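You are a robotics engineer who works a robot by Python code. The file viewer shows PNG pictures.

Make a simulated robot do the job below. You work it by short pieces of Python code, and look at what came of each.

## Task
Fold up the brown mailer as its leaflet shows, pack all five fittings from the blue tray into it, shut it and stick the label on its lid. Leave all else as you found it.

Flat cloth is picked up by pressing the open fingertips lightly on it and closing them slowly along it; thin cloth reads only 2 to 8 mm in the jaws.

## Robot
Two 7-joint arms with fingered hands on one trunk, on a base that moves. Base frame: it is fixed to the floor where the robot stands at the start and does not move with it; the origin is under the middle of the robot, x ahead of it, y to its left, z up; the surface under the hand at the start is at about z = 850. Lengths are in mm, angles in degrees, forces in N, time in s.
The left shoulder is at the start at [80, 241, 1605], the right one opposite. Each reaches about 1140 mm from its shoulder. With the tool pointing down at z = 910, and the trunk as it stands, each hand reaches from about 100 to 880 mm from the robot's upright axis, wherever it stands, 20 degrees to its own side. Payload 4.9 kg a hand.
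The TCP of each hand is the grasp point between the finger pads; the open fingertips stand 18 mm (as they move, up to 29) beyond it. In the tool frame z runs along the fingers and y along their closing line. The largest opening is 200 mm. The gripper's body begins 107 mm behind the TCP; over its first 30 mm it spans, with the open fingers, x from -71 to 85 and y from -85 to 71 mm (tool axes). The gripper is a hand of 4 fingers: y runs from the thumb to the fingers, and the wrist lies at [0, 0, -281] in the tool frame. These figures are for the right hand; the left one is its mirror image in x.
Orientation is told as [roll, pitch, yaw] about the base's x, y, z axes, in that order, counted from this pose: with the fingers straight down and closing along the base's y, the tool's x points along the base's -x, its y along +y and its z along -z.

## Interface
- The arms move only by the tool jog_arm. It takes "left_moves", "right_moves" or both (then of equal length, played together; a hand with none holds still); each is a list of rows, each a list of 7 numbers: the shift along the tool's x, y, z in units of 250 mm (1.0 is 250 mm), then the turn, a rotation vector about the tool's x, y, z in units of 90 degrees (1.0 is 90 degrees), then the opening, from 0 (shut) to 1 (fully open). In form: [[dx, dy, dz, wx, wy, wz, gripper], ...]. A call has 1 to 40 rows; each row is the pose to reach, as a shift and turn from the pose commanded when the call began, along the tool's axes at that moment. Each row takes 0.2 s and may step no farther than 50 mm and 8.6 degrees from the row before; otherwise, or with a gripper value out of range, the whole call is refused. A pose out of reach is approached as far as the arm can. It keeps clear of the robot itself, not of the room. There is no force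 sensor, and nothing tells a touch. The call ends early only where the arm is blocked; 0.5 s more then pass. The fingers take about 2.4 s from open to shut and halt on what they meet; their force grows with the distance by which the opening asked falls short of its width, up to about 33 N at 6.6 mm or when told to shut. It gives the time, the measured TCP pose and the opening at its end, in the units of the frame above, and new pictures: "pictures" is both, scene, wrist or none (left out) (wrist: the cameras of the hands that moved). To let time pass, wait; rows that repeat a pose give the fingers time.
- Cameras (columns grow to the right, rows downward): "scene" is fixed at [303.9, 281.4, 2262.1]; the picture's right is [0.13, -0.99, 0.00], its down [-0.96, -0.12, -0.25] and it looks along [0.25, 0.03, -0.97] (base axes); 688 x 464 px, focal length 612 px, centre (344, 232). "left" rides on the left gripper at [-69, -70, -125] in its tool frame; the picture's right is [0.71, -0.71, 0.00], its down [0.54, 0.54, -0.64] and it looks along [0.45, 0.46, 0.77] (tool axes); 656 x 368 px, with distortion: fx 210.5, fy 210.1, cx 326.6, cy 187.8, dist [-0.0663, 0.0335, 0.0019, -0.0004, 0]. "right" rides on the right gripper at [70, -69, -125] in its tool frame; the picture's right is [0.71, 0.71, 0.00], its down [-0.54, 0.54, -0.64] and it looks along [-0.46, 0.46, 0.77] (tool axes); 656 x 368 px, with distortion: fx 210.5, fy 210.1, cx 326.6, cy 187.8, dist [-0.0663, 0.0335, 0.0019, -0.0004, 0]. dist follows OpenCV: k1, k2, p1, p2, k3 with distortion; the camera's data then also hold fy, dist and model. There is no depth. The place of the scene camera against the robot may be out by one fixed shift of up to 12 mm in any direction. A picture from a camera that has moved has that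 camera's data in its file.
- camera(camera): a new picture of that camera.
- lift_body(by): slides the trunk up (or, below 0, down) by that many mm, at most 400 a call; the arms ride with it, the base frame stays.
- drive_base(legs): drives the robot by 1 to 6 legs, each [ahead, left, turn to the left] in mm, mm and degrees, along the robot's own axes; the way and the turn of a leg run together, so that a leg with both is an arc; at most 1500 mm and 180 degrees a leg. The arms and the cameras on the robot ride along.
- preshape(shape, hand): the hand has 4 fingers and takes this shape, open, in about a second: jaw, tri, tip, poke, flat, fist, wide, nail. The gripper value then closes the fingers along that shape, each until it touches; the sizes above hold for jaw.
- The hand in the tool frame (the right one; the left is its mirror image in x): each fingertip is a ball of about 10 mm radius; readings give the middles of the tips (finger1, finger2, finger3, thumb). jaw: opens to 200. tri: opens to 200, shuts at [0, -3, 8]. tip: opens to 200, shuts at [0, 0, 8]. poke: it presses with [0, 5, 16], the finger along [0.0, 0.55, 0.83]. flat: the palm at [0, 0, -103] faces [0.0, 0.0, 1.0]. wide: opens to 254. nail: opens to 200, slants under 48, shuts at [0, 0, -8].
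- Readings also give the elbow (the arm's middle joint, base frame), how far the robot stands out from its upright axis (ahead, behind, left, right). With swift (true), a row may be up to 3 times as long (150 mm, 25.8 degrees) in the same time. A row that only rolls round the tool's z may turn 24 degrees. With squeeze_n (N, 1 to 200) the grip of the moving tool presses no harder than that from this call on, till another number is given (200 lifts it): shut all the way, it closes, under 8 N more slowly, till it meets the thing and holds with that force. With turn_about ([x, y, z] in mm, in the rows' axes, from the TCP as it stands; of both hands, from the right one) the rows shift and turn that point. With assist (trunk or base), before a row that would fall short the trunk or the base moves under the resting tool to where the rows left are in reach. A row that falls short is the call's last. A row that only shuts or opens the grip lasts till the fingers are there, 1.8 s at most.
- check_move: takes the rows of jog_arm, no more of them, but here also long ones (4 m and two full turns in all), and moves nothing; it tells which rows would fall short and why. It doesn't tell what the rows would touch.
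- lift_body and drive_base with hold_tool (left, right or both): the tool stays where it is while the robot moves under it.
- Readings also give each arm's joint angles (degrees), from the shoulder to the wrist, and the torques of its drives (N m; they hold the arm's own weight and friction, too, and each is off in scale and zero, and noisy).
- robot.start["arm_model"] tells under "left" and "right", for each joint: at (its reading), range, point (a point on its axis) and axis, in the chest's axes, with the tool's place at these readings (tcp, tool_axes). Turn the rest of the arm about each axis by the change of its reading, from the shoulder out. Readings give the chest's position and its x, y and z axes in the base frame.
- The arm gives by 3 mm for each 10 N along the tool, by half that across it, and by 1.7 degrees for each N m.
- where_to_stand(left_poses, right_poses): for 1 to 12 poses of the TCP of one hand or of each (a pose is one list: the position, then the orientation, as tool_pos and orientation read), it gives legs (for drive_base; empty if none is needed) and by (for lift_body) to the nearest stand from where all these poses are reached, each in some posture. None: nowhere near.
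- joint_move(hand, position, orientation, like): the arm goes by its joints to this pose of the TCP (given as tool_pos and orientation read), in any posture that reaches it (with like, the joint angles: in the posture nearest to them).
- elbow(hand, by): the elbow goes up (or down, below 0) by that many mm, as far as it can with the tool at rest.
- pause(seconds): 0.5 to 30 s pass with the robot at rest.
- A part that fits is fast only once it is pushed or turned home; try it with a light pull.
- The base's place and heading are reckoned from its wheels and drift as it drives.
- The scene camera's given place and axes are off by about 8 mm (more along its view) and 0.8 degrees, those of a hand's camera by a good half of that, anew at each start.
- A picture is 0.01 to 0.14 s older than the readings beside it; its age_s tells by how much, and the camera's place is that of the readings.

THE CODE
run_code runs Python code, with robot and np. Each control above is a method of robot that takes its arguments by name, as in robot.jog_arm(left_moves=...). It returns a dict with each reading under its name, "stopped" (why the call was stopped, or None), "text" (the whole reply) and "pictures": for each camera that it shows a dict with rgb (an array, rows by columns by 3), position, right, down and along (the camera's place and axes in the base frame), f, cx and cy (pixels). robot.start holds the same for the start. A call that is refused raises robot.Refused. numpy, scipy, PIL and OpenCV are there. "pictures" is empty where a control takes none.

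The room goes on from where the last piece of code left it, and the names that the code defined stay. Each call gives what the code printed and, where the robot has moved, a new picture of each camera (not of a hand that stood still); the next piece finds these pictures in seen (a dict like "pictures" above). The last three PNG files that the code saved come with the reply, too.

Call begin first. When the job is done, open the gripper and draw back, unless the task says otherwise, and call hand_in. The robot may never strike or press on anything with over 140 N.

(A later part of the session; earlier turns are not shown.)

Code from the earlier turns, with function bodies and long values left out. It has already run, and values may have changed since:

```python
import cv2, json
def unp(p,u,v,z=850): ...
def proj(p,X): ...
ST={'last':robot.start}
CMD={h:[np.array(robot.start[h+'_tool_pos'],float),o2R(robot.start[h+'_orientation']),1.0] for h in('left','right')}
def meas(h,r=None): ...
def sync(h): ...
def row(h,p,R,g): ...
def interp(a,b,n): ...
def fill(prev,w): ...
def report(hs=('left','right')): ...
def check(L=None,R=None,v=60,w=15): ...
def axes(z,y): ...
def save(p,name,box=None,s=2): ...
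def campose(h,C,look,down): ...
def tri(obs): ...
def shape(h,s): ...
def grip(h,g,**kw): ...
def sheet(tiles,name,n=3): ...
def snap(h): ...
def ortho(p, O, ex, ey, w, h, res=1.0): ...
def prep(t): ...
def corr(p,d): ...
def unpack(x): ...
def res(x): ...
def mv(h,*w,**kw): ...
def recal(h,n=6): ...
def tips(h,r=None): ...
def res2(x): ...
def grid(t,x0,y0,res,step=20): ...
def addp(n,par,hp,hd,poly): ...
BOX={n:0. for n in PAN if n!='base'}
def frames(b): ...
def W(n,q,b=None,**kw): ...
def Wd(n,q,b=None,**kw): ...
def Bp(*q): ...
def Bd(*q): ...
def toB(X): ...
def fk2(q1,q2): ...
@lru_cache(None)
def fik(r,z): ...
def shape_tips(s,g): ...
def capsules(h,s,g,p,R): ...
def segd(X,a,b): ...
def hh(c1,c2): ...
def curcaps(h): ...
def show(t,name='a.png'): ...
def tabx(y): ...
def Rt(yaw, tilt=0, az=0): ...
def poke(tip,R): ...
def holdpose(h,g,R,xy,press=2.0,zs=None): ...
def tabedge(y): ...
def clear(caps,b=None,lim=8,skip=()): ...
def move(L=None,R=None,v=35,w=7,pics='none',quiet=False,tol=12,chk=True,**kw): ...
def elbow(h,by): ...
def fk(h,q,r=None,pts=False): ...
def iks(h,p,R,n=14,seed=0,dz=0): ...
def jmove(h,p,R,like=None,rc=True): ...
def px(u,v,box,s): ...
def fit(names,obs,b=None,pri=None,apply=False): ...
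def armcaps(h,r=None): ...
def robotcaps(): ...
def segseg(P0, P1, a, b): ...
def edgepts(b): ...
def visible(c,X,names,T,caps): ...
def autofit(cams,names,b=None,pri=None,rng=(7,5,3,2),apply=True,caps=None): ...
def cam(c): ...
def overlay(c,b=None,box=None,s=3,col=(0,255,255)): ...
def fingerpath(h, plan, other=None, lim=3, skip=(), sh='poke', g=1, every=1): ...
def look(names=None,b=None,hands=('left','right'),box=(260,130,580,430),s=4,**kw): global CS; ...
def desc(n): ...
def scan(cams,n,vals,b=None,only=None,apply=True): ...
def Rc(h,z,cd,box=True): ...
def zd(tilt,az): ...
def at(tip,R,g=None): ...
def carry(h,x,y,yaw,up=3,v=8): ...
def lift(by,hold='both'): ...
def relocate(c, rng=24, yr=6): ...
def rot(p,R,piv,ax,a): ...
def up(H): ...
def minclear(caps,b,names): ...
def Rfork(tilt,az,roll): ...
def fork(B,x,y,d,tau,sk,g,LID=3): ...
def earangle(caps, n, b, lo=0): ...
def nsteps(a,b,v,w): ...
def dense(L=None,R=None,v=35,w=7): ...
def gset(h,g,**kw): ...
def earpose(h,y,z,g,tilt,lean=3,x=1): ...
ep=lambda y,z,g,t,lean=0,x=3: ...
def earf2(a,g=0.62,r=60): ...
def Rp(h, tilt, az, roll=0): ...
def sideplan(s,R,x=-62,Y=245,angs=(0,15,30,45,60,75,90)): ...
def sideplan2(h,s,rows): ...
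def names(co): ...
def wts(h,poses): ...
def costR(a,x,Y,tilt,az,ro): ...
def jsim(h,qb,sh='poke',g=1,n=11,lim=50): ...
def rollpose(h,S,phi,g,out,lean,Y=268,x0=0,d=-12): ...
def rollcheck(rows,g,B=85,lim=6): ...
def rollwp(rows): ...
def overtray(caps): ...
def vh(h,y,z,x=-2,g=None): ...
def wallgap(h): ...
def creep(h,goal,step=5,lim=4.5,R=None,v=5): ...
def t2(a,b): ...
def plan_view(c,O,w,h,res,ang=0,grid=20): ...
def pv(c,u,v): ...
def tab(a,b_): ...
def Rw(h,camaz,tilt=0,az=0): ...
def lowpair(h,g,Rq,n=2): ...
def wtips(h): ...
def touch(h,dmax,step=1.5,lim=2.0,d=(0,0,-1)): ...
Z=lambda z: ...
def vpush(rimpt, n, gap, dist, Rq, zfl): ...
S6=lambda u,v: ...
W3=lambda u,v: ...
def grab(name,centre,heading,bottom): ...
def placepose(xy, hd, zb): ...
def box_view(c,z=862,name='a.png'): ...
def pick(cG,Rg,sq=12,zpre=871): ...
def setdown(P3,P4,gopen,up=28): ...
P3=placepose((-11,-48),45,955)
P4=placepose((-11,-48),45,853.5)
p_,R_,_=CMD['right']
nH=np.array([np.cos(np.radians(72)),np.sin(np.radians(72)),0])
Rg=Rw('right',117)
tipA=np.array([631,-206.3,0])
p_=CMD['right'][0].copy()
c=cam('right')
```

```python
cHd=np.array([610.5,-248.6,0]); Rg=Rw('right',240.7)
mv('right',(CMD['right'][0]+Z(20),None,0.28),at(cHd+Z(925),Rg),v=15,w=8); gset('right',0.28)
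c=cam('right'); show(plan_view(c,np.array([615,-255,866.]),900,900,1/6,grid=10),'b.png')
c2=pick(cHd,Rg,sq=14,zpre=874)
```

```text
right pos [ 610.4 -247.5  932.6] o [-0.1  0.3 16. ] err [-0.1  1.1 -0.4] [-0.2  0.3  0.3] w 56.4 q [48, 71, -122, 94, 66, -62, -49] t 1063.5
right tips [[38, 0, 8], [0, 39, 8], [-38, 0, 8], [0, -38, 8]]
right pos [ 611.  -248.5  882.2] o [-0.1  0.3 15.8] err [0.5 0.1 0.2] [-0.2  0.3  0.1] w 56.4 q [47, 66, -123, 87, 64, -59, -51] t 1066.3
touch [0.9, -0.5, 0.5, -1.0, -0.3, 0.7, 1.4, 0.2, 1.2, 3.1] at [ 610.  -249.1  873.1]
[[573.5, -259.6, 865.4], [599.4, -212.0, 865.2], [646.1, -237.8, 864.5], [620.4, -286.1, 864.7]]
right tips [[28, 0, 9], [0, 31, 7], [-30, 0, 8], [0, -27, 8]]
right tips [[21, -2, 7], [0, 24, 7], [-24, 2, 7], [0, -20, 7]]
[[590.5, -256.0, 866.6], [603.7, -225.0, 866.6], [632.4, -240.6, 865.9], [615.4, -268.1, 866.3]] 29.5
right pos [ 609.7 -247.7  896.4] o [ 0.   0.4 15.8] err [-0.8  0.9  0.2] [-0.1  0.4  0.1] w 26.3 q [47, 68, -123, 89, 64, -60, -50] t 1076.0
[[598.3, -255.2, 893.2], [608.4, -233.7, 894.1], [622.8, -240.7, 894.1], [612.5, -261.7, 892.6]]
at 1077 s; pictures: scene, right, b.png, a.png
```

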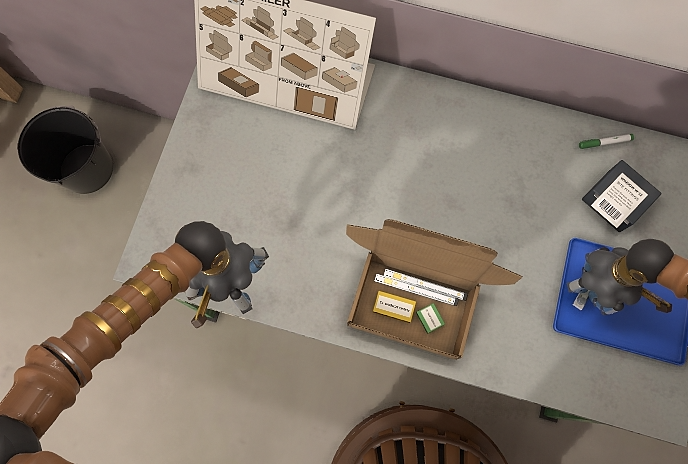

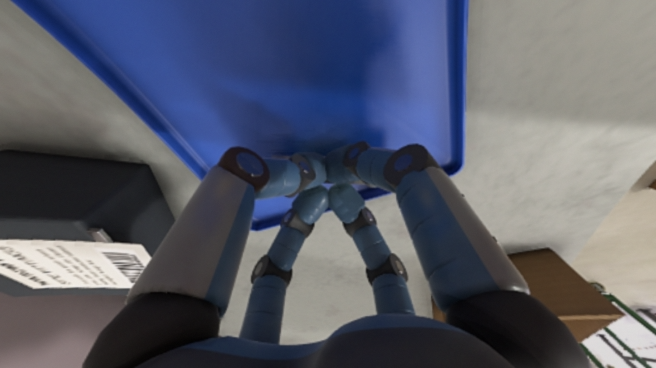

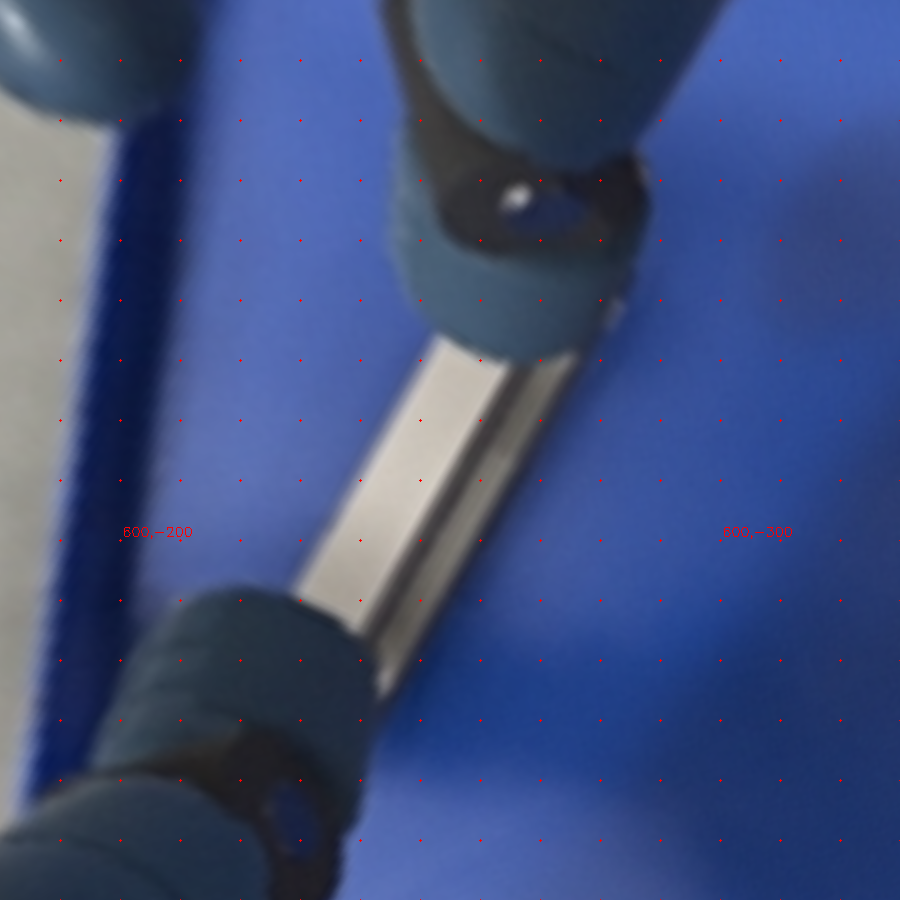

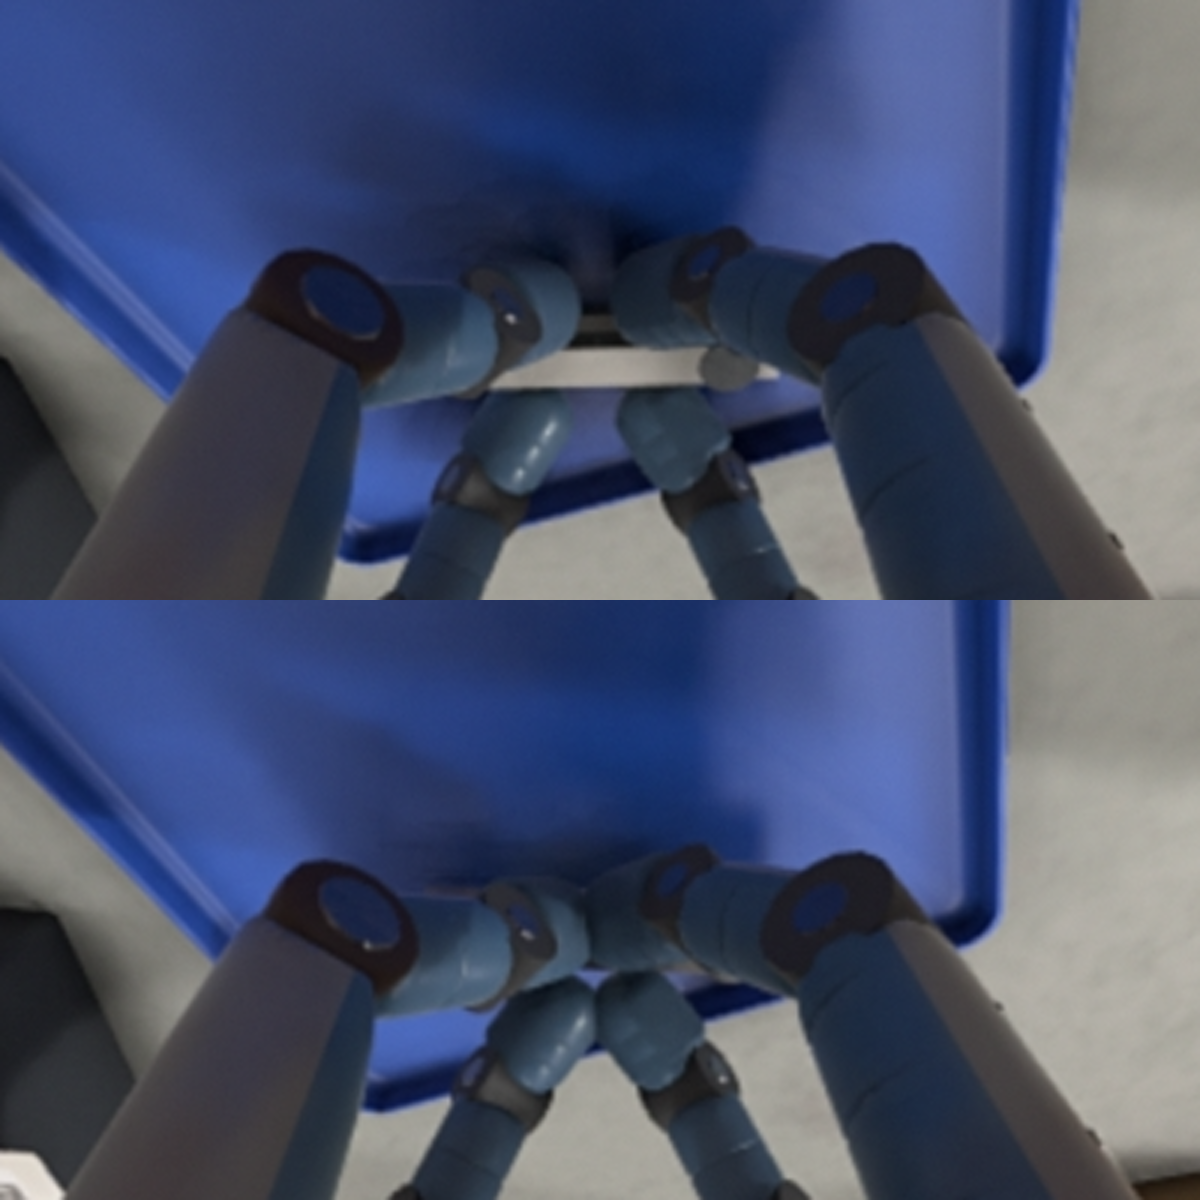

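```python
mv('right',(CMD['right'][0]+Z(35),None,0.45),v=10); gset('right',0.45,squeeze_n=200)
c=cam('right'); cH2=c; show(plan_view(c,np.array([615,-255,866.]),900,900,1/6,grid=10),'b.png'); save(c,'a.png',(230,90,430,220),6)
for sh in ('nail','tip'):
  for zt in (865,885,895,905):
    for ang in (0,15,25):
        Rq=Rw('right',170.5+45+ang); q=Bp(-5,0,0); q[2]=zt
        try:
            d=clear(capsules('right',sh,0.1,q+Z(8 if sh=='tip' else 0),Rq),BOX,6,('base',)); print(sh,zt,ang,min(d.values()) if d else None,sorted(d,key=d.get)[:3])
        except Exception as e: print(e)
```

```text
right pos [ 610.6 -248.1  930.7] o [ 0.   0.4 15.8] err [ 0.1  0.5 -0.5] [-0.1  0.4  0.1] w 88.6 q [48, 71, -122, 94, 66, -62, -49] t 1079.1
right tips [[55, 0, 8], [0, 55, 8], [-55, 0, 8], [0, -54, 8]]
nail 865 0 -10.9 ['f3a/LID', 'f3a/B', 'f3b/B']
nail 865 15 -11.2 ['f3a/LID', 'f3a/B', 'f3b/B']
nail 865 25 -10.1 ['f3b/B', 'f3a/B', 'f3a/LID']
nail 885 0 -11.2 ['f3a/LID', 'f3b/LID', 'f3b/B']
nail 885 15 -11.6 ['f3a/LID', 'f3b/LID', 'f3b/B']
nail 885 25 -10.4 ['f3b/LID', 'f3a/LID', 'f3b/B']
nail 895 0 -11.2 ['f3a/LID', 'f3b/LID']
nail 895 15 -11.5 ['f3a/LID', 'f3b/LID']
nail 895 25 -10.0 ['f3b/LID', 'f3a/LID', 'f3b/B']
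nail 905 0 -11.2 ['f3a/LID', 'f3b/LID']
nail 905 15 -11.3 ['f3a/LID', 'f3b/LID']
nail 905 25 -9.7 ['f3b/LID', 'f3a/LID']
tip 865 0 -11.1 ['f3a/LID', 'f3a/B', 'f3b/LID']
tip 865 15 -11.6 ['f3a/LID', 'f3b/LID', 'f3a/B']
tip 865 25 -10.4 ['f3b/LID', 'f3b/B', 'f3a/LID']
tip 885 0 -10.9 ['f3a/LID', 'f3b/LID']
tip 885 15 -11.1 ['f3a/LID', 'f3b/LID']
tip 885 25 -9.7 ['f3b/LID', 'f3a/LID', 'f3b/B']
tip 895 0 -10.7 ['f3a/LID', 'f3b/LID']
tip 895 15 -10.8 ['f3a/LID', 'f3b/LID']
tip 895 25 -9.5 ['f3b/LID', 'f3a/LID']
tip 905 0 -10.7 ['f3a/LID', 'f3b/LID']
tip 905 15 -10.7 ['f3a/LID', 'f3b/LID']
tip 905 25 -9.5 ['f3b/LID', 'f3a/LID']
at 1080 s; pictures: scene, right, b.png, a.png
```

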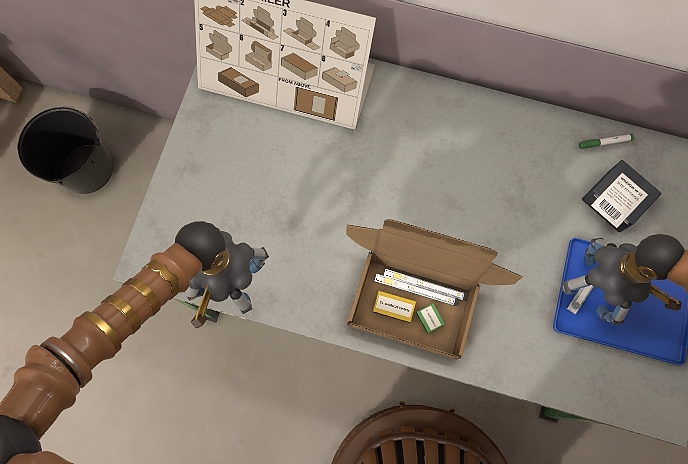

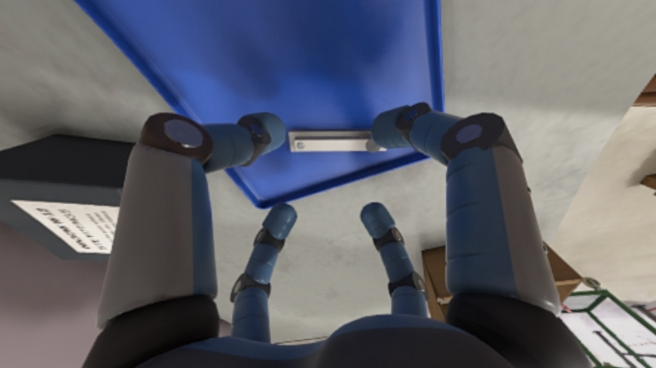

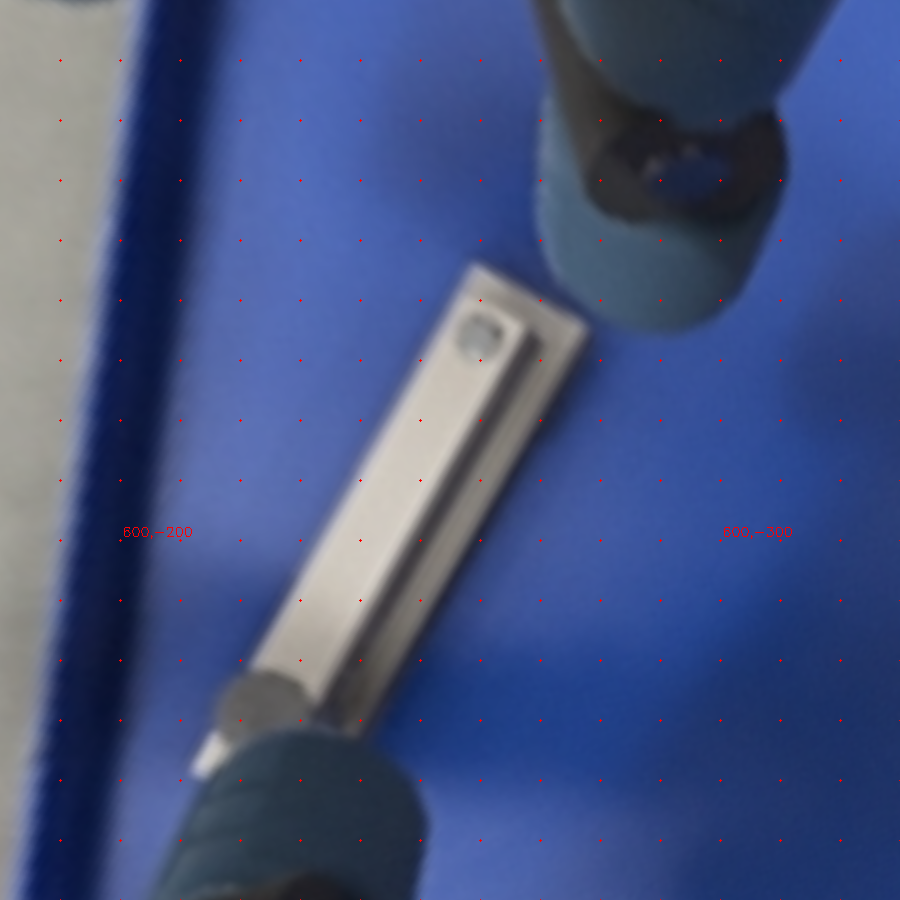

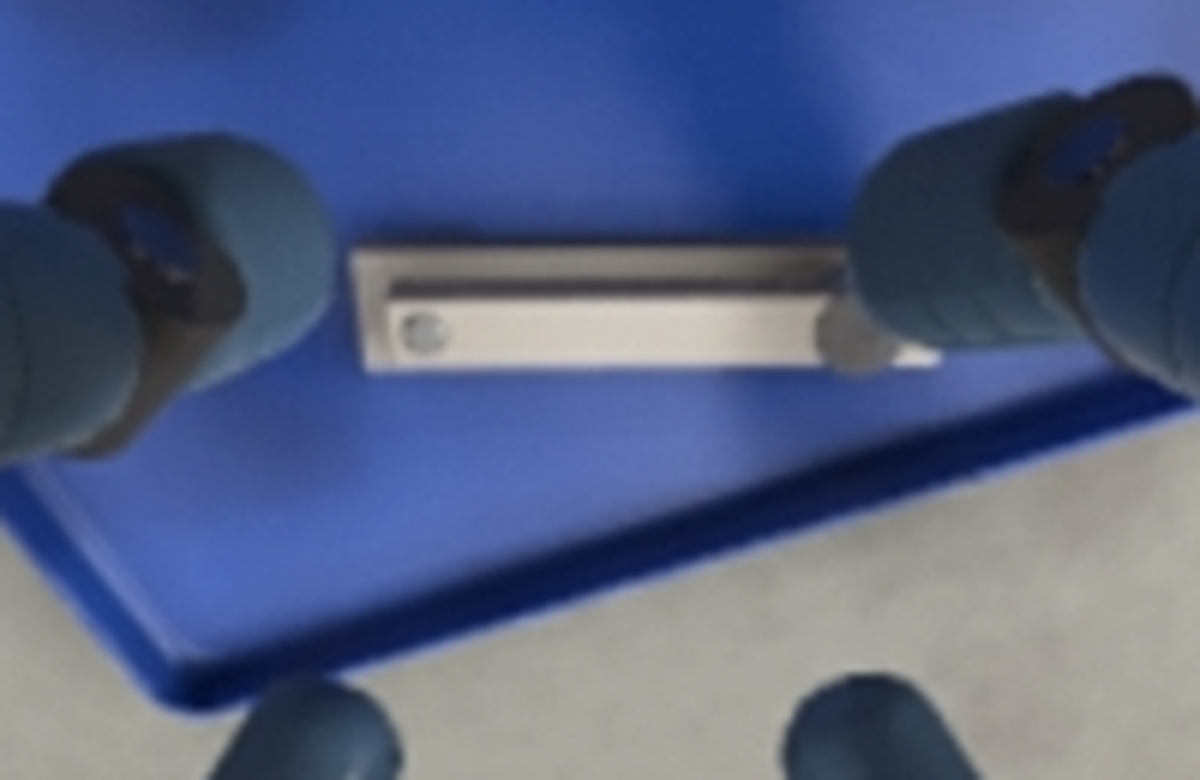

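```python
for sh in ('nail',):
  for zt in (865,882,890,900):
    for ang in (0,-15,15,-25,25):
      for xx in (-10,-40):
        Rq=Rw('right',170.5-45+ang); q=Bp(xx,0,0); q[2]=zt-8
        d=clear(capsules('right',sh,0.1,q,Rq),BOX,10,('base','table')); print(sh,zt,ang,xx,min(d.values()) if d else None,sorted(d,key=d.get)[:3])
print(fik(146,-13).round(), fik(20,-8).round(), fik(20,8).round())
X1,e=tri([(cH2,*proj(cH2,np.array([[615+(449.5-337)/6,-255-(482-449.5)/6,866.]]))[0]),(cam('scene'),586,286)]); print(X1,e)
```

```text
nail 865 0 -10 -10.6 ['f3b/SR', 'f1b/eFL', 'f3tip/SR']
nail 865 0 -40 -10.6 ['f3b/SR', 'f1b/eFL', 'f3tip/SR']
nail 865 -15 -10 -10.0 ['f1tip/eBL', 'f3b/IR', 'f3tip/eFR']
nail 865 -15 -40 -10.0 ['thtip/F', 'f1tip/eFL', 'f3b/IR']
nail 865 15 -10 -10.7 ['f1b/IL', 'f1tip/SL', 'f1tip/eFL']
nail 865 15 -40 -10.7 ['f1b/IL', 'f1tip/SL', 'thtip/F']
nail 865 -25 -10 -10.7 ['f1tip/SL', 'f3tip/SR', 'f3tip/IR']
nail 865 -25 -40 -11.3 ['f3a/F', 'thb/F', 'f1tip/SL']
nail 865 25 -10 -10.6 ['f1tip/IL', 'f3tip/eBR', 'f3tip/IR']
nail 865 25 -40 -11.4 ['f1a/F', 'thb/F', 'f3tip/IR']
nail 882 0 -10 -10.5 ['f1b/SL', 'f1tip/SL', 'f1b/IL']
nail 882 0 -40 -10.5 ['f1b/SL', 'f1tip/SL', 'f1b/IL']
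nail 882 -15 -10 -10.3 ['f3b/IR', 'f1tip/eBL', 'f3tip/eFR']
nail 882 -15 -40 -10.6 ['f1tip/eFL', 'thtip/F', 'f3b/IR']
nail 882 15 -10 -10.5 ['f3tip/eBR', 'f3tip/SR', 'f1tip/SL']
nail 882 15 -40 -10.6 ['thtip/F', 'f3tip/eFR', 'f3tip/SR']
nail 882 -25 -10 -10.8 ['f1tip/eBL', 'f3tip/SR', 'f1tip/SL']
nail 882 -25 -40 -10.7 ['thb/F', 'f1tip/eBL', 'f1tip/SL']
nail 882 25 -10 -10.4 ['f1tip/IL', 'f3tip/SR', 'f3tip/IR']
nail 882 25 -40 -10.5 ['thb/F', 'f3tip/SR', 'f3tip/IR']
nail 890 0 -10 -10.3 ['f1b/SL', 'f3tip/SR', 'f3b/SR']
nail 890 0 -40 -10.3 ['f1b/SL', 'f3tip/SR', 'f3b/SR']
nail 890 -15 -10 -10.1 ['f1tip/eBL', 'f3b/IR', 'f3tip/eFR']
nail 890 -15 -40 -10.7 ['f1tip/eFL', 'f3b/IR', 'f3tip/eFR']
nail 890 15 -10 -10.5 ['f1b/IL', 'f3tip/eBR', 'f1tip/eFL']
nail 890 15 -40 -10.6 ['f3tip/eFR', 'f1b/IL', 'f1tip/eFL']
nail 890 -25 -10 -10.5 ['f3tip/SR', 'f1tip/SL', 'f3tip/IR']
nail 890 -25 -40 -10.4 ['f1tip/SL', 'thb/F', 'f1tip/eBL']
nail 890 25 -10 -10.4 ['f3tip/IR', 'f3tip/eBR', 'f1tip/IL']
nail 890 25 -40 -10.4 ['f3tip/IR', 'f3tip/eBR', 'thb/F']
nail 900 0 -10 -10.6 ['f1b/SL', 'f1tip/SL', 'f1b/TL']
nail 900 0 -40 -10.9 ['f1b/TL', 'f1b/IL', 'f1b/SL']
nail 900 -15 -10 -10.7 ['f1tip/eBL', 'f3b/IR', 'f3tip/eFR']
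nail 900 -15 -40 -10.3 ['thtip/F', 'f3b/IR', 'thb/F']
nail 900 15 -10 -10.2 ['f3tip/eBR', 'f3tip/SR', 'f1b/IL']
nail 900 15 -40 -10.6 ['thtip/F', 'f3tip/SR', 'f1b/IL']
nail 900 -25 -10 -10.9 ['f3tip/SR', 'f3tip/IR', 'f1tip/SL']
nail 900 -25 -40 -10.7 ['thb/F', 'f1tip/SL', 'f1tip/eBL']
nail 900 25 -10 -11.0 ['f3tip/eBR', 'f1tip/IL', 'f3tip/SR']
nail 900 25 -40 -10.5 ['thb/F', 'f3tip/eBR', 'f3tip/SR']
[[  56. -104.]
 [  99.  -61.]
 [ 128.  -32.]
 [ 146.  -13.]] [[  56. -104.]
 [  69.  -44.]
 [  43.  -13.]
 [  20.   -8.]] [[  56. -104.]
 [  58.  -43.]
 [  38.   -7.]
 [  20.    8.]]
[ 628.71743557 -255.23074158  854.50410255] [8.9, 8.9]
at 1080 s; pictures: none, as the robot has not moved
```

```python
mv('right',(CMD['right'][0]+Z(45),),v=12,quiet=True)
shape('right','nail'); CMD['right'][2]=1.0
def drawf(c,h,sh,g,s=2):
    im=cv2.resize(c['rgb'],None,fx=s,fy=s,interpolation=cv2.INTER_CUBIC)
    for n,a,e,r in capsules(h,sh,g,*meas(h)):
        if n[:2] in('f1','f2','f3','th'):
            U=(proj(c,np.array([a,e]))+.5)*s; cv2.line(im,tuple(U[0].astype(int)),tuple(U[1].astype(int)),(255,255,0),1); cv2.circle(im,tuple(U[1].astype(int)),3,(255,0,0),-1)
    return im
gset('right',0.2); gset('right',0.2); print(ST['last']['right_gripper_width'])
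c=cam('right'); show(drawf(c,'right','nail',0.2),'a.png'); c=cam('scene'); show(drawf(c,'right','nail',0.2,5)[950:1900,2500:],'b.png')
```

```text
right tips [[139, 0, -7], [0, 30, -8], [-146, 0, -14], [0, -30, -8]]
right tips [[137, 0, -6], [0, 30, -8], [-145, 0, -12], [0, -30, -8]]
40.4
at 1086 s; pictures: scene, right, a.png, b.png
```

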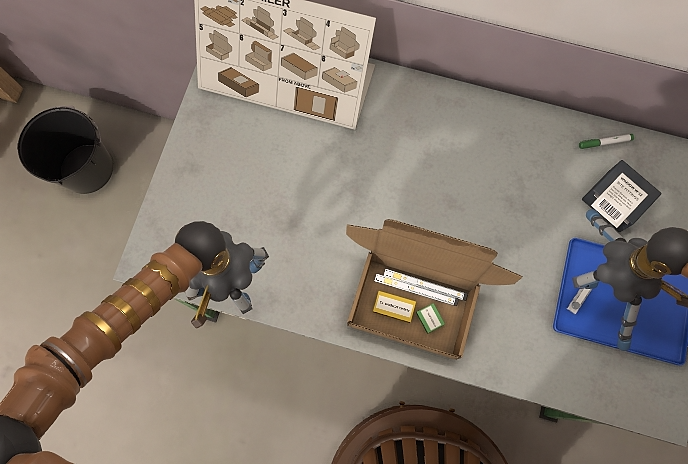

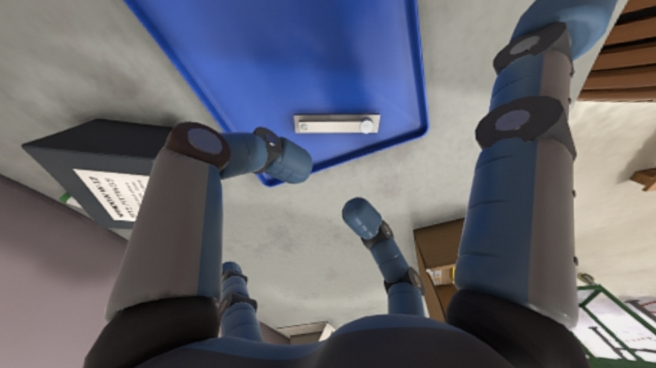

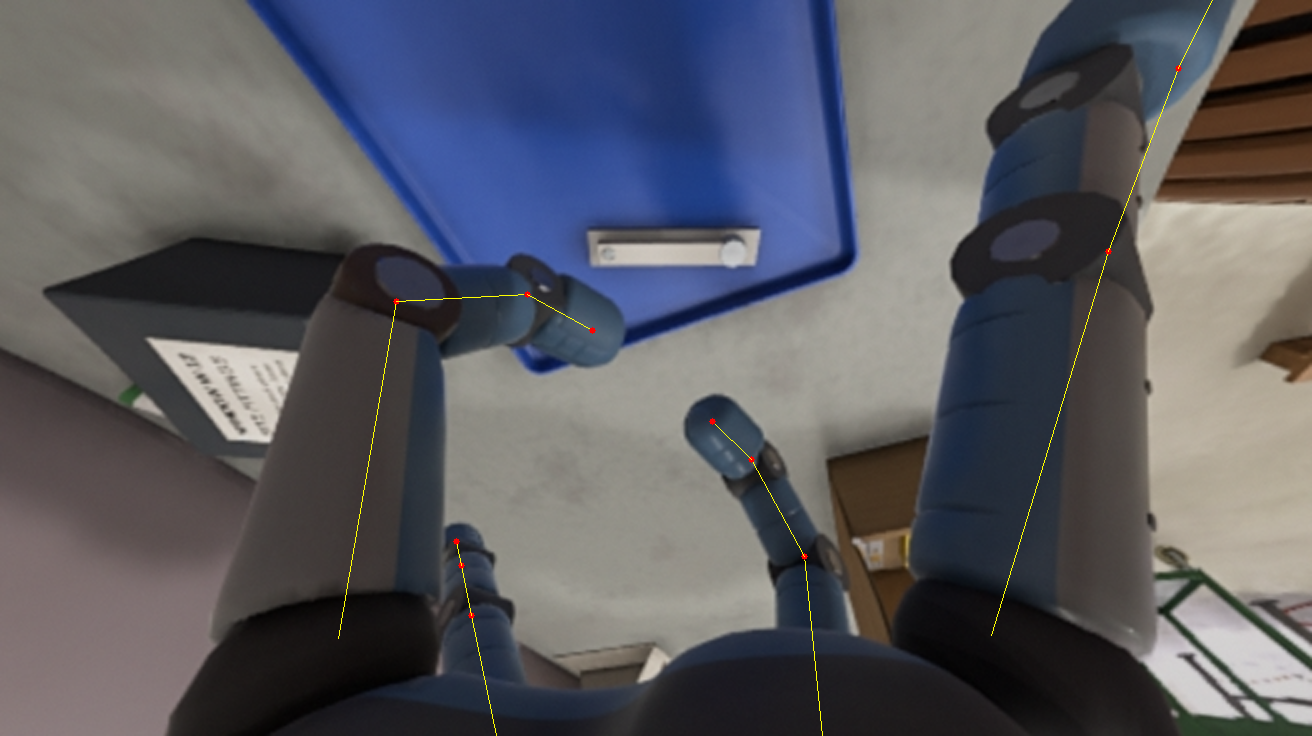

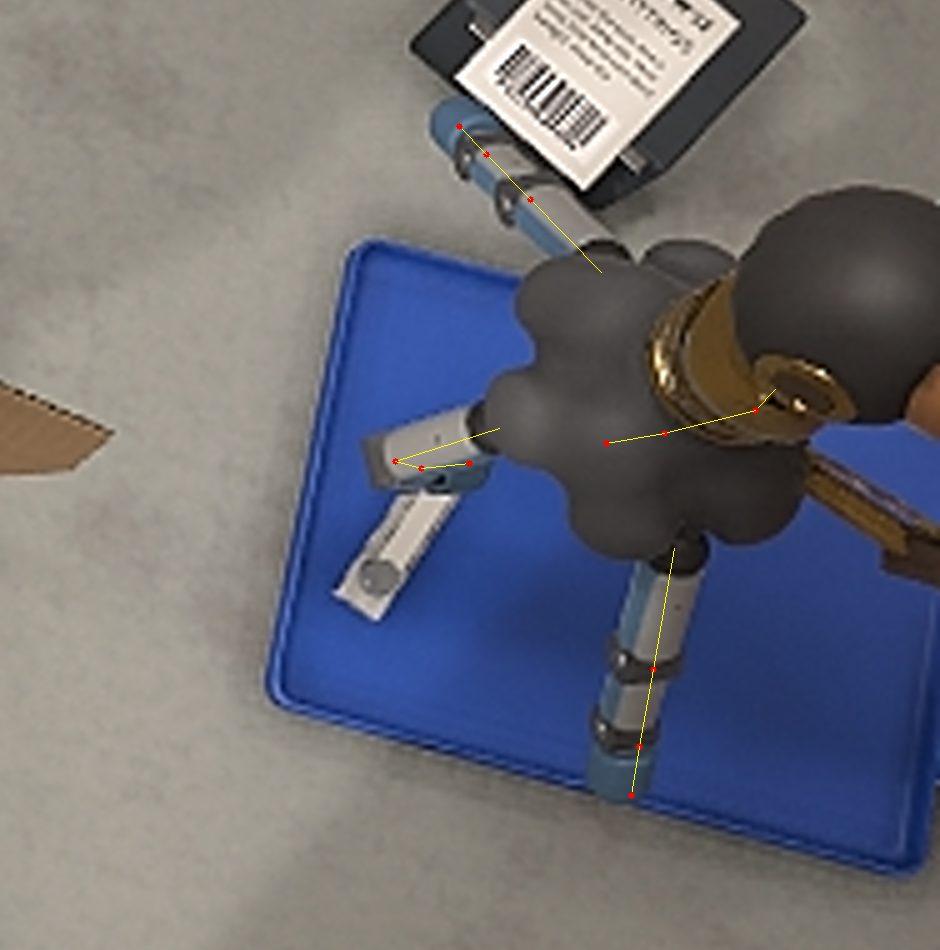

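```python
cH3=cam('right')
shape('right','jaw'); gset('right',0.5); gset('right',0.5)
Rg=Rw('right',195.7); cHd=np.array([601.,-243.5,0]); aH=np.array([np.cos(np.radians(-29.3)),np.sin(np.radians(-29.3)),0]); nH=np.array([-aH[1],aH[0],0])
mv('right',at(cHd-60*nH+Z(960),Rg),at(cHd-60*nH+Z(900),Rg),v=15,quiet=True)
c=cam('right'); cH4=c; show(plan_view(c,np.array([605,-245,866.]),900,900,1/6,grid=10),'a.png'); print(wtips('right').tolist())
show(plan_view(cH3,np.array([605,-245,866.]),900,900,1/6,grid=10),'b.png')
```

```text
right tips [[59, 0, 8], [0, 59, 8], [-60, -1, 8], [0, -60, 7]]
right tips [[60, 0, 8], [0, 59, 8], [-60, -1, 8], [0, -60, 7]]
[[519.4, -267.1, 901.4], [600.6, -244.7, 901.1], [624.4, -326.4, 900.2], [543.2, -348.8, 901.4]]
at 1093 s; pictures: scene, right, a.png, b.png
```

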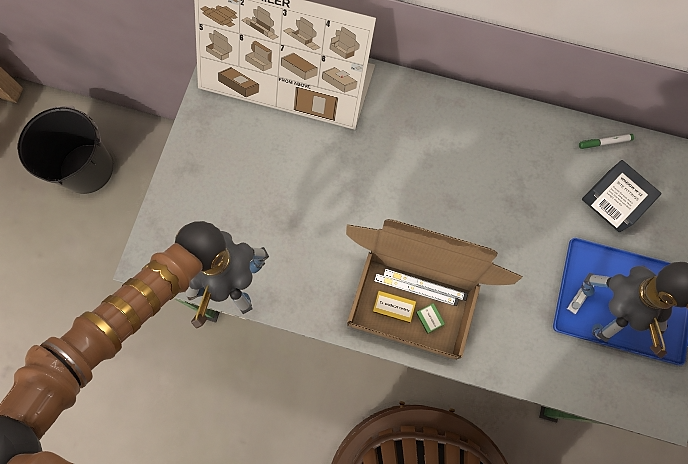

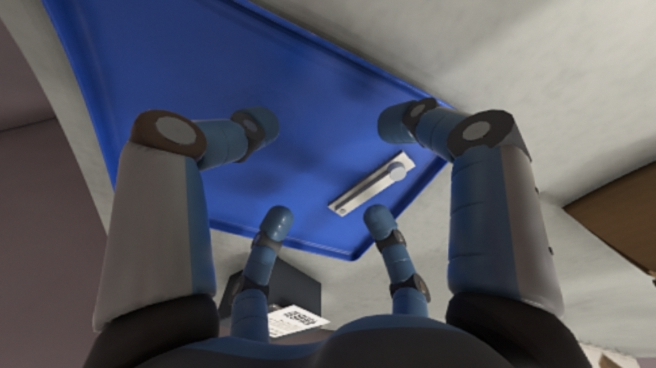

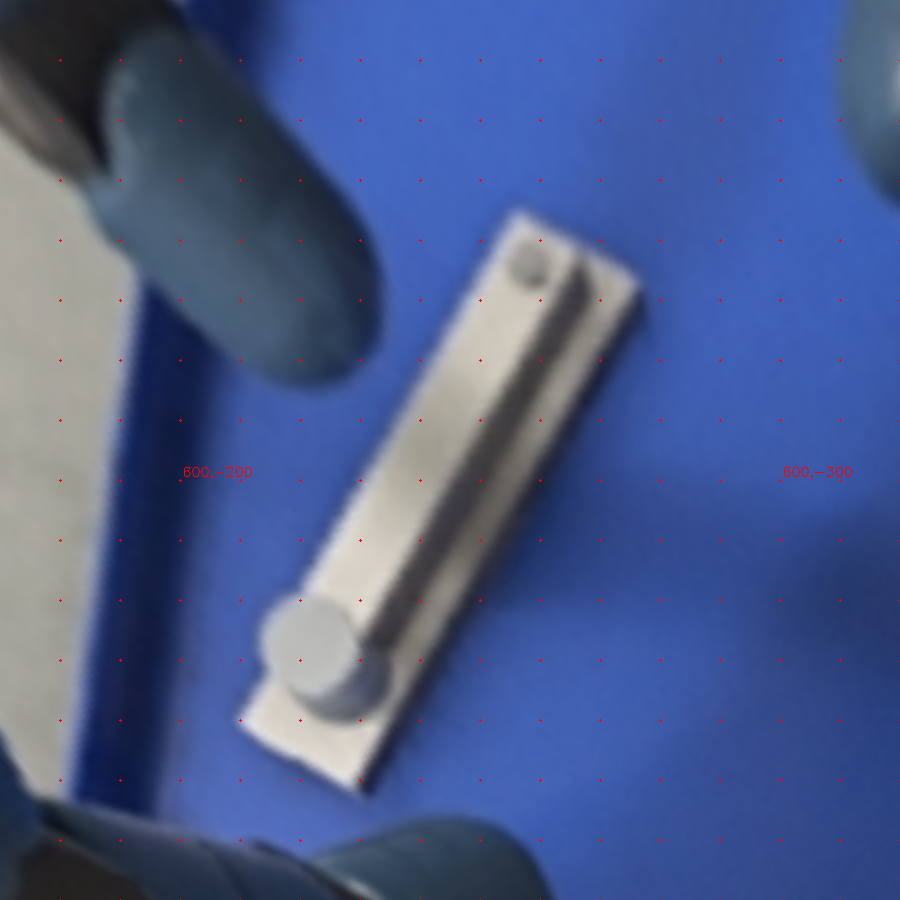

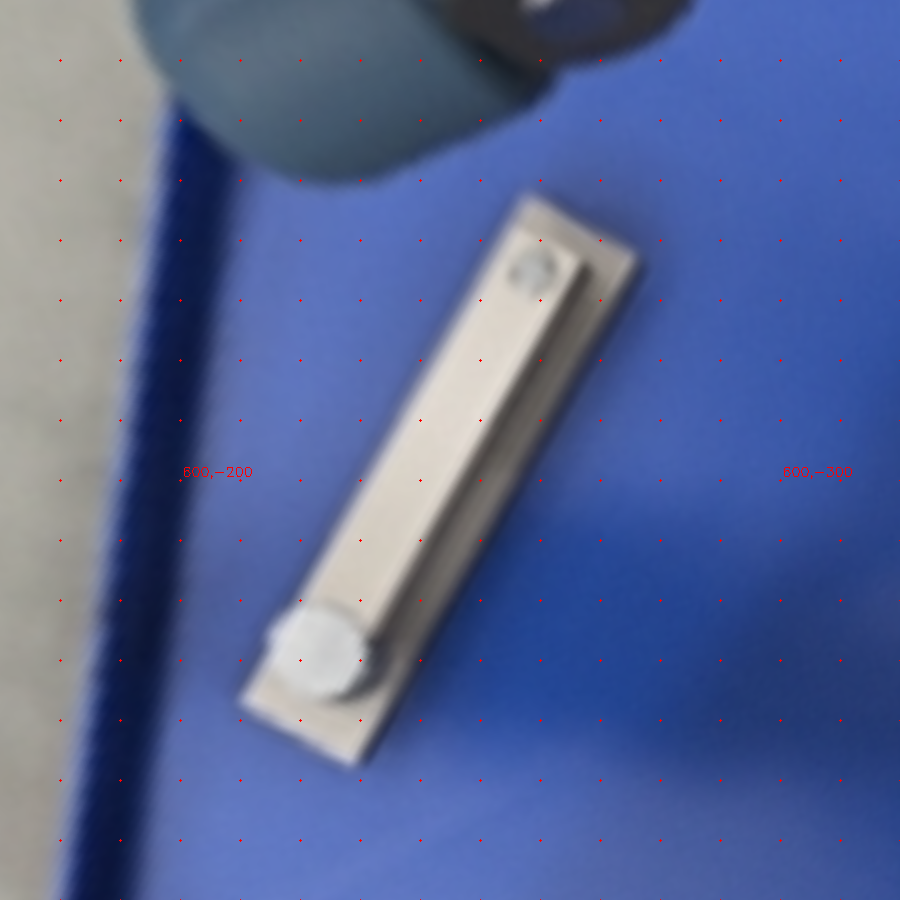

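```python
cHd=np.array([602.,-240.8,0])
mv('right',at(cHd-60*nH+Z(884),Rg),v=6,quiet=True)
log=[]
for i in range(16):
    mv('right',(CMD['right'][0]-Z(1),),quiet=True); t_=wtips('right'); tl=np.array(ST['last']['right_fingertips'])
    log.append((round(CMD['right'][0][2]-8,1),t_[1,2],round(t_[[0,2,3],2].mean(),1),tl[1].round(1).tolist()))
    if t_[1,2]-(CMD['right'][0][2]-8)>3: break
for l in log: print(l)
mv('right',(CMD['right'][0]+Z(25),),v=8)
```

```text
(np.float64(883.0), np.float64(882.2), np.float64(882.0), [0.4, 59.1, 7.9])
(np.float64(882.0), np.float64(882.0), np.float64(881.8), [0.4, 59.1, 7.9])
(np.float64(881.0), np.float64(881.5), np.float64(881.3), [0.4, 59.1, 7.9])
(np.float64(880.0), np.float64(880.4), np.float64(880.2), [0.4, 59.1, 7.9])
(np.float64(879.0), np.float64(880.3), np.float64(880.1), [0.4, 59.1, 7.9])
(np.float64(878.0), np.float64(880.0), np.float64(879.9), [0.4, 59.1, 7.9])
(np.float64(877.0), np.float64(880.1), np.float64(879.7), [0.4, 59.1, 7.9])
right pos [ 573.1 -293.1  910.8] o [ -0.1  -0.1 -29.4] err [0.5 0.  0.8] [-0.1 -0.  -0.1] w 99.9 q [59, 65, -121, 97, 58, -66, -9] t 1098.4
at 1098 s; pictures: scene
```

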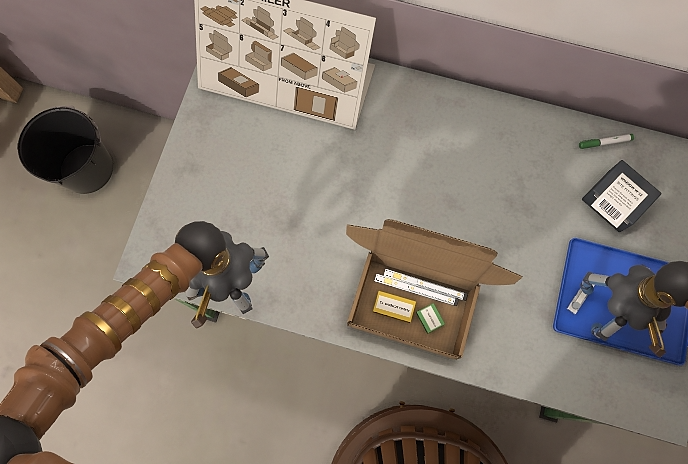

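```python
cHd=np.array([601.5,-241.6,0]); Rg=Rw('right',240.7)
mv('right',at(cHd+Z(915),Rg,0.27),v=15,w=8,quiet=True); gset('right',0.27)
mv('right',at(cHd+Z(871),Rg),v=6,quiet=True); touch('right',9,step=1.0,lim=1.8); print(wtips('right').tolist(),CMD['right'][0])
mv('right',at(cHd+Z(863.2),Rg),quiet=True)
gset('right',0,squeeze_n=10); gset('right',0); print(wtips('right').tolist(),ST['last']['right_gripper_width'])
cs=[cam('right')]
for dz in (3,3,4):
    mv('right',(CMD['right'][0]+Z(dz),),v=2,quiet=True); ST['last']=robot.pause(seconds=0.5); print(wtips('right').tolist(),ST['last']['right_gripper_width']); cs.append(cam('right'))
im=[cv2.resize(c['rgb'][120:230,240:420],None,fx=4,fy=4,interpolation=cv2.INTER_CUBIC) for c in cs]
show(np.vstack([np.hstack(im[:2]),np.hstack(im[2:])]),'a.png')
```

```text
right tips [[37, 0, 8], [0, 36, 8], [-36, 0, 8], [0, -36, 9]]
touch [0.7, 1.0, 0.8, 2.1] at [ 600.7 -242.   877.1]
[[564.8, -252.3, 869.0], [591.2, -207.0, 869.1], [636.6, -232.4, 869.0], [610.9, -276.8, 868.6]] [ 601.5 -241.6  875. ]
right tips [[29, 0, 8], [0, 29, 8], [-29, 0, 8], [0, -26, 7]]
right tips [[23, 0, 7], [-1, 24, 7], [-23, 2, 6], [0, -18, 6]]
[[579.7, -246.5, 866.8], [596.4, -216.9, 866.5], [622.9, -232.3, 867.4], [606.2, -257.5, 867.9]] 29.8
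[[584.0, -250.8, 868.5], [598.9, -221.1, 868.1], [620.3, -230.8, 867.6], [606.3, -258.7, 868.0]] 28.6
[[583.3, -251.7, 872.0], [598.2, -222.0, 871.6], [619.6, -231.7, 871.1], [605.6, -259.6, 871.5]] 28.6
[[582.8, -251.5, 875.8], [597.7, -221.8, 875.4], [619.1, -231.5, 874.9], [605.1, -259.4, 875.3]] 28.6
at 1111 s; pictures: scene, right, a.png
```

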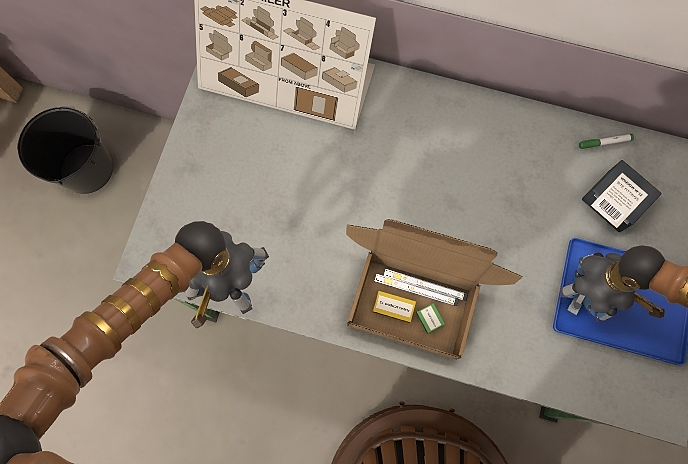

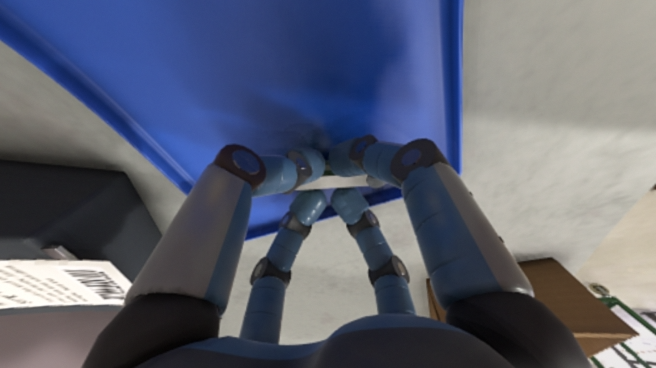

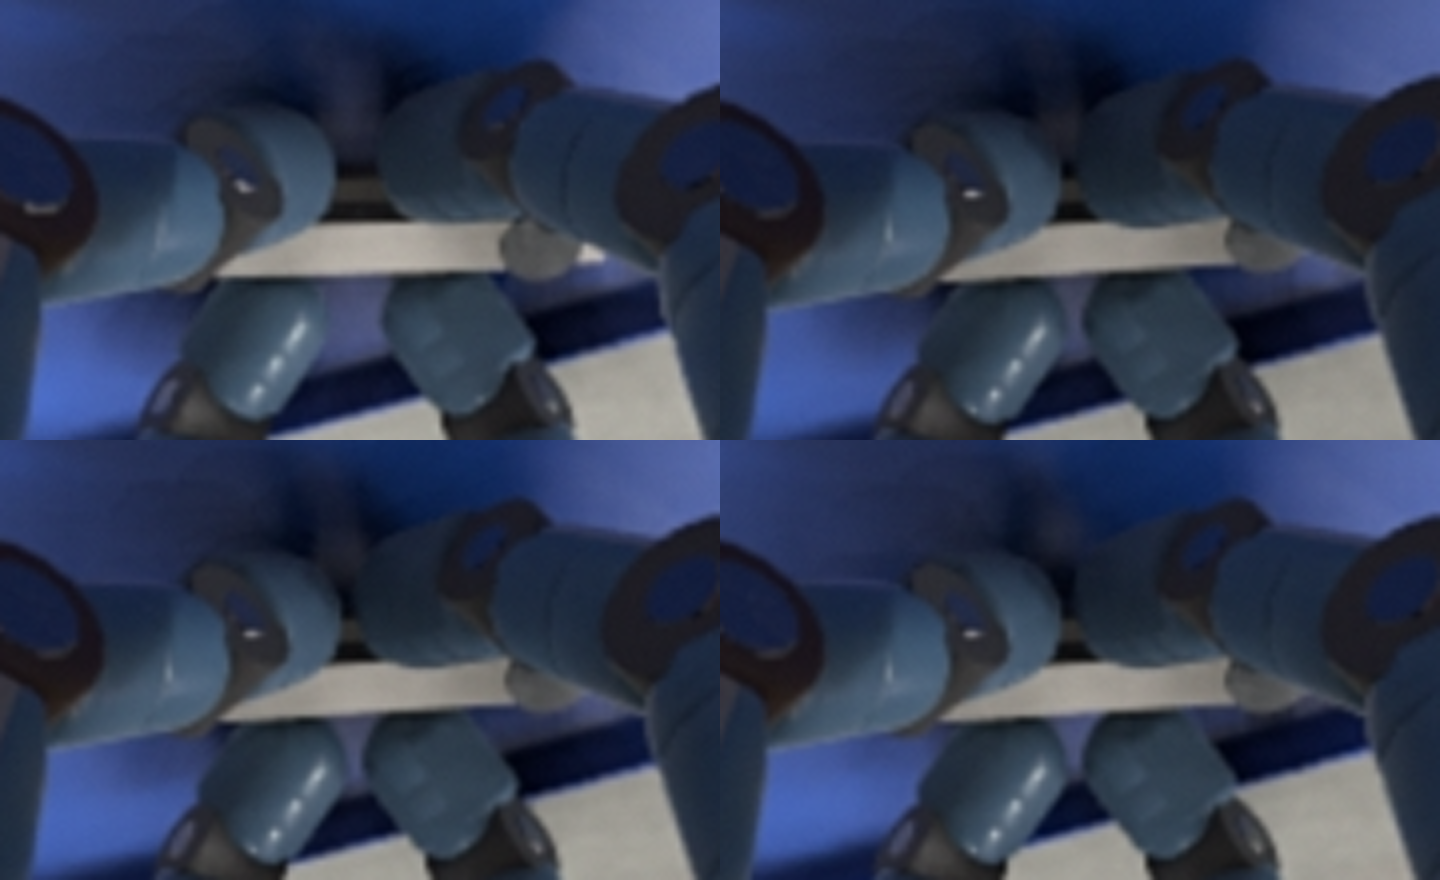

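```python
cs=[cam('right')]; p_=CMD['right'][0].copy()
mv('right',(p_+Z(5),),v=3,quiet=True); ST['last']=robot.pause(seconds=8); cs.append(cam('right')); print(np.round(ST['last']['right_fingertips'],1).tolist())
p_=CMD['right'][0].copy()
mv('right',(p_+[0,-25,0],),(p_,),(p_+[0,-25,6],),(p_+[0,-10,0],),v=25,quiet=True); cs.append(cam('right')); print(np.round(ST['last']['right_fingertips'],1).tolist())
ST['last']=robot.pause(seconds=6); cs.append(cam('right')); print(np.round(ST['last']['right_fingertips'],1).tolist())
im=[cv2.resize(c['rgb'][120:230,240:420],None,fx=4,fy=4,interpolation=cv2.INTER_CUBIC) for c in cs]
show(np.vstack([np.hstack(im[:2]),np.hstack(im[2:])]),'a.png'); save(cam('scene'),'b.png',(540,230,688,370),6)
```

```text
[[19.9, -4.6, 5.1], [-2.5, 20.0, 5.3], [-20.5, 4.9, 5.8], [0.5, -18.2, 5.6]]
[[19.9, -4.6, 5.1], [-2.5, 20.0, 5.3], [-20.5, 4.9, 5.8], [0.5, -18.2, 5.6]]
[[19.9, -4.6, 5.1], [-2.5, 20.0, 5.3], [-20.5, 4.9, 5.8], [0.5, -18.2, 5.6]]
at 1127 s; pictures: scene, right, a.png, b.png
```

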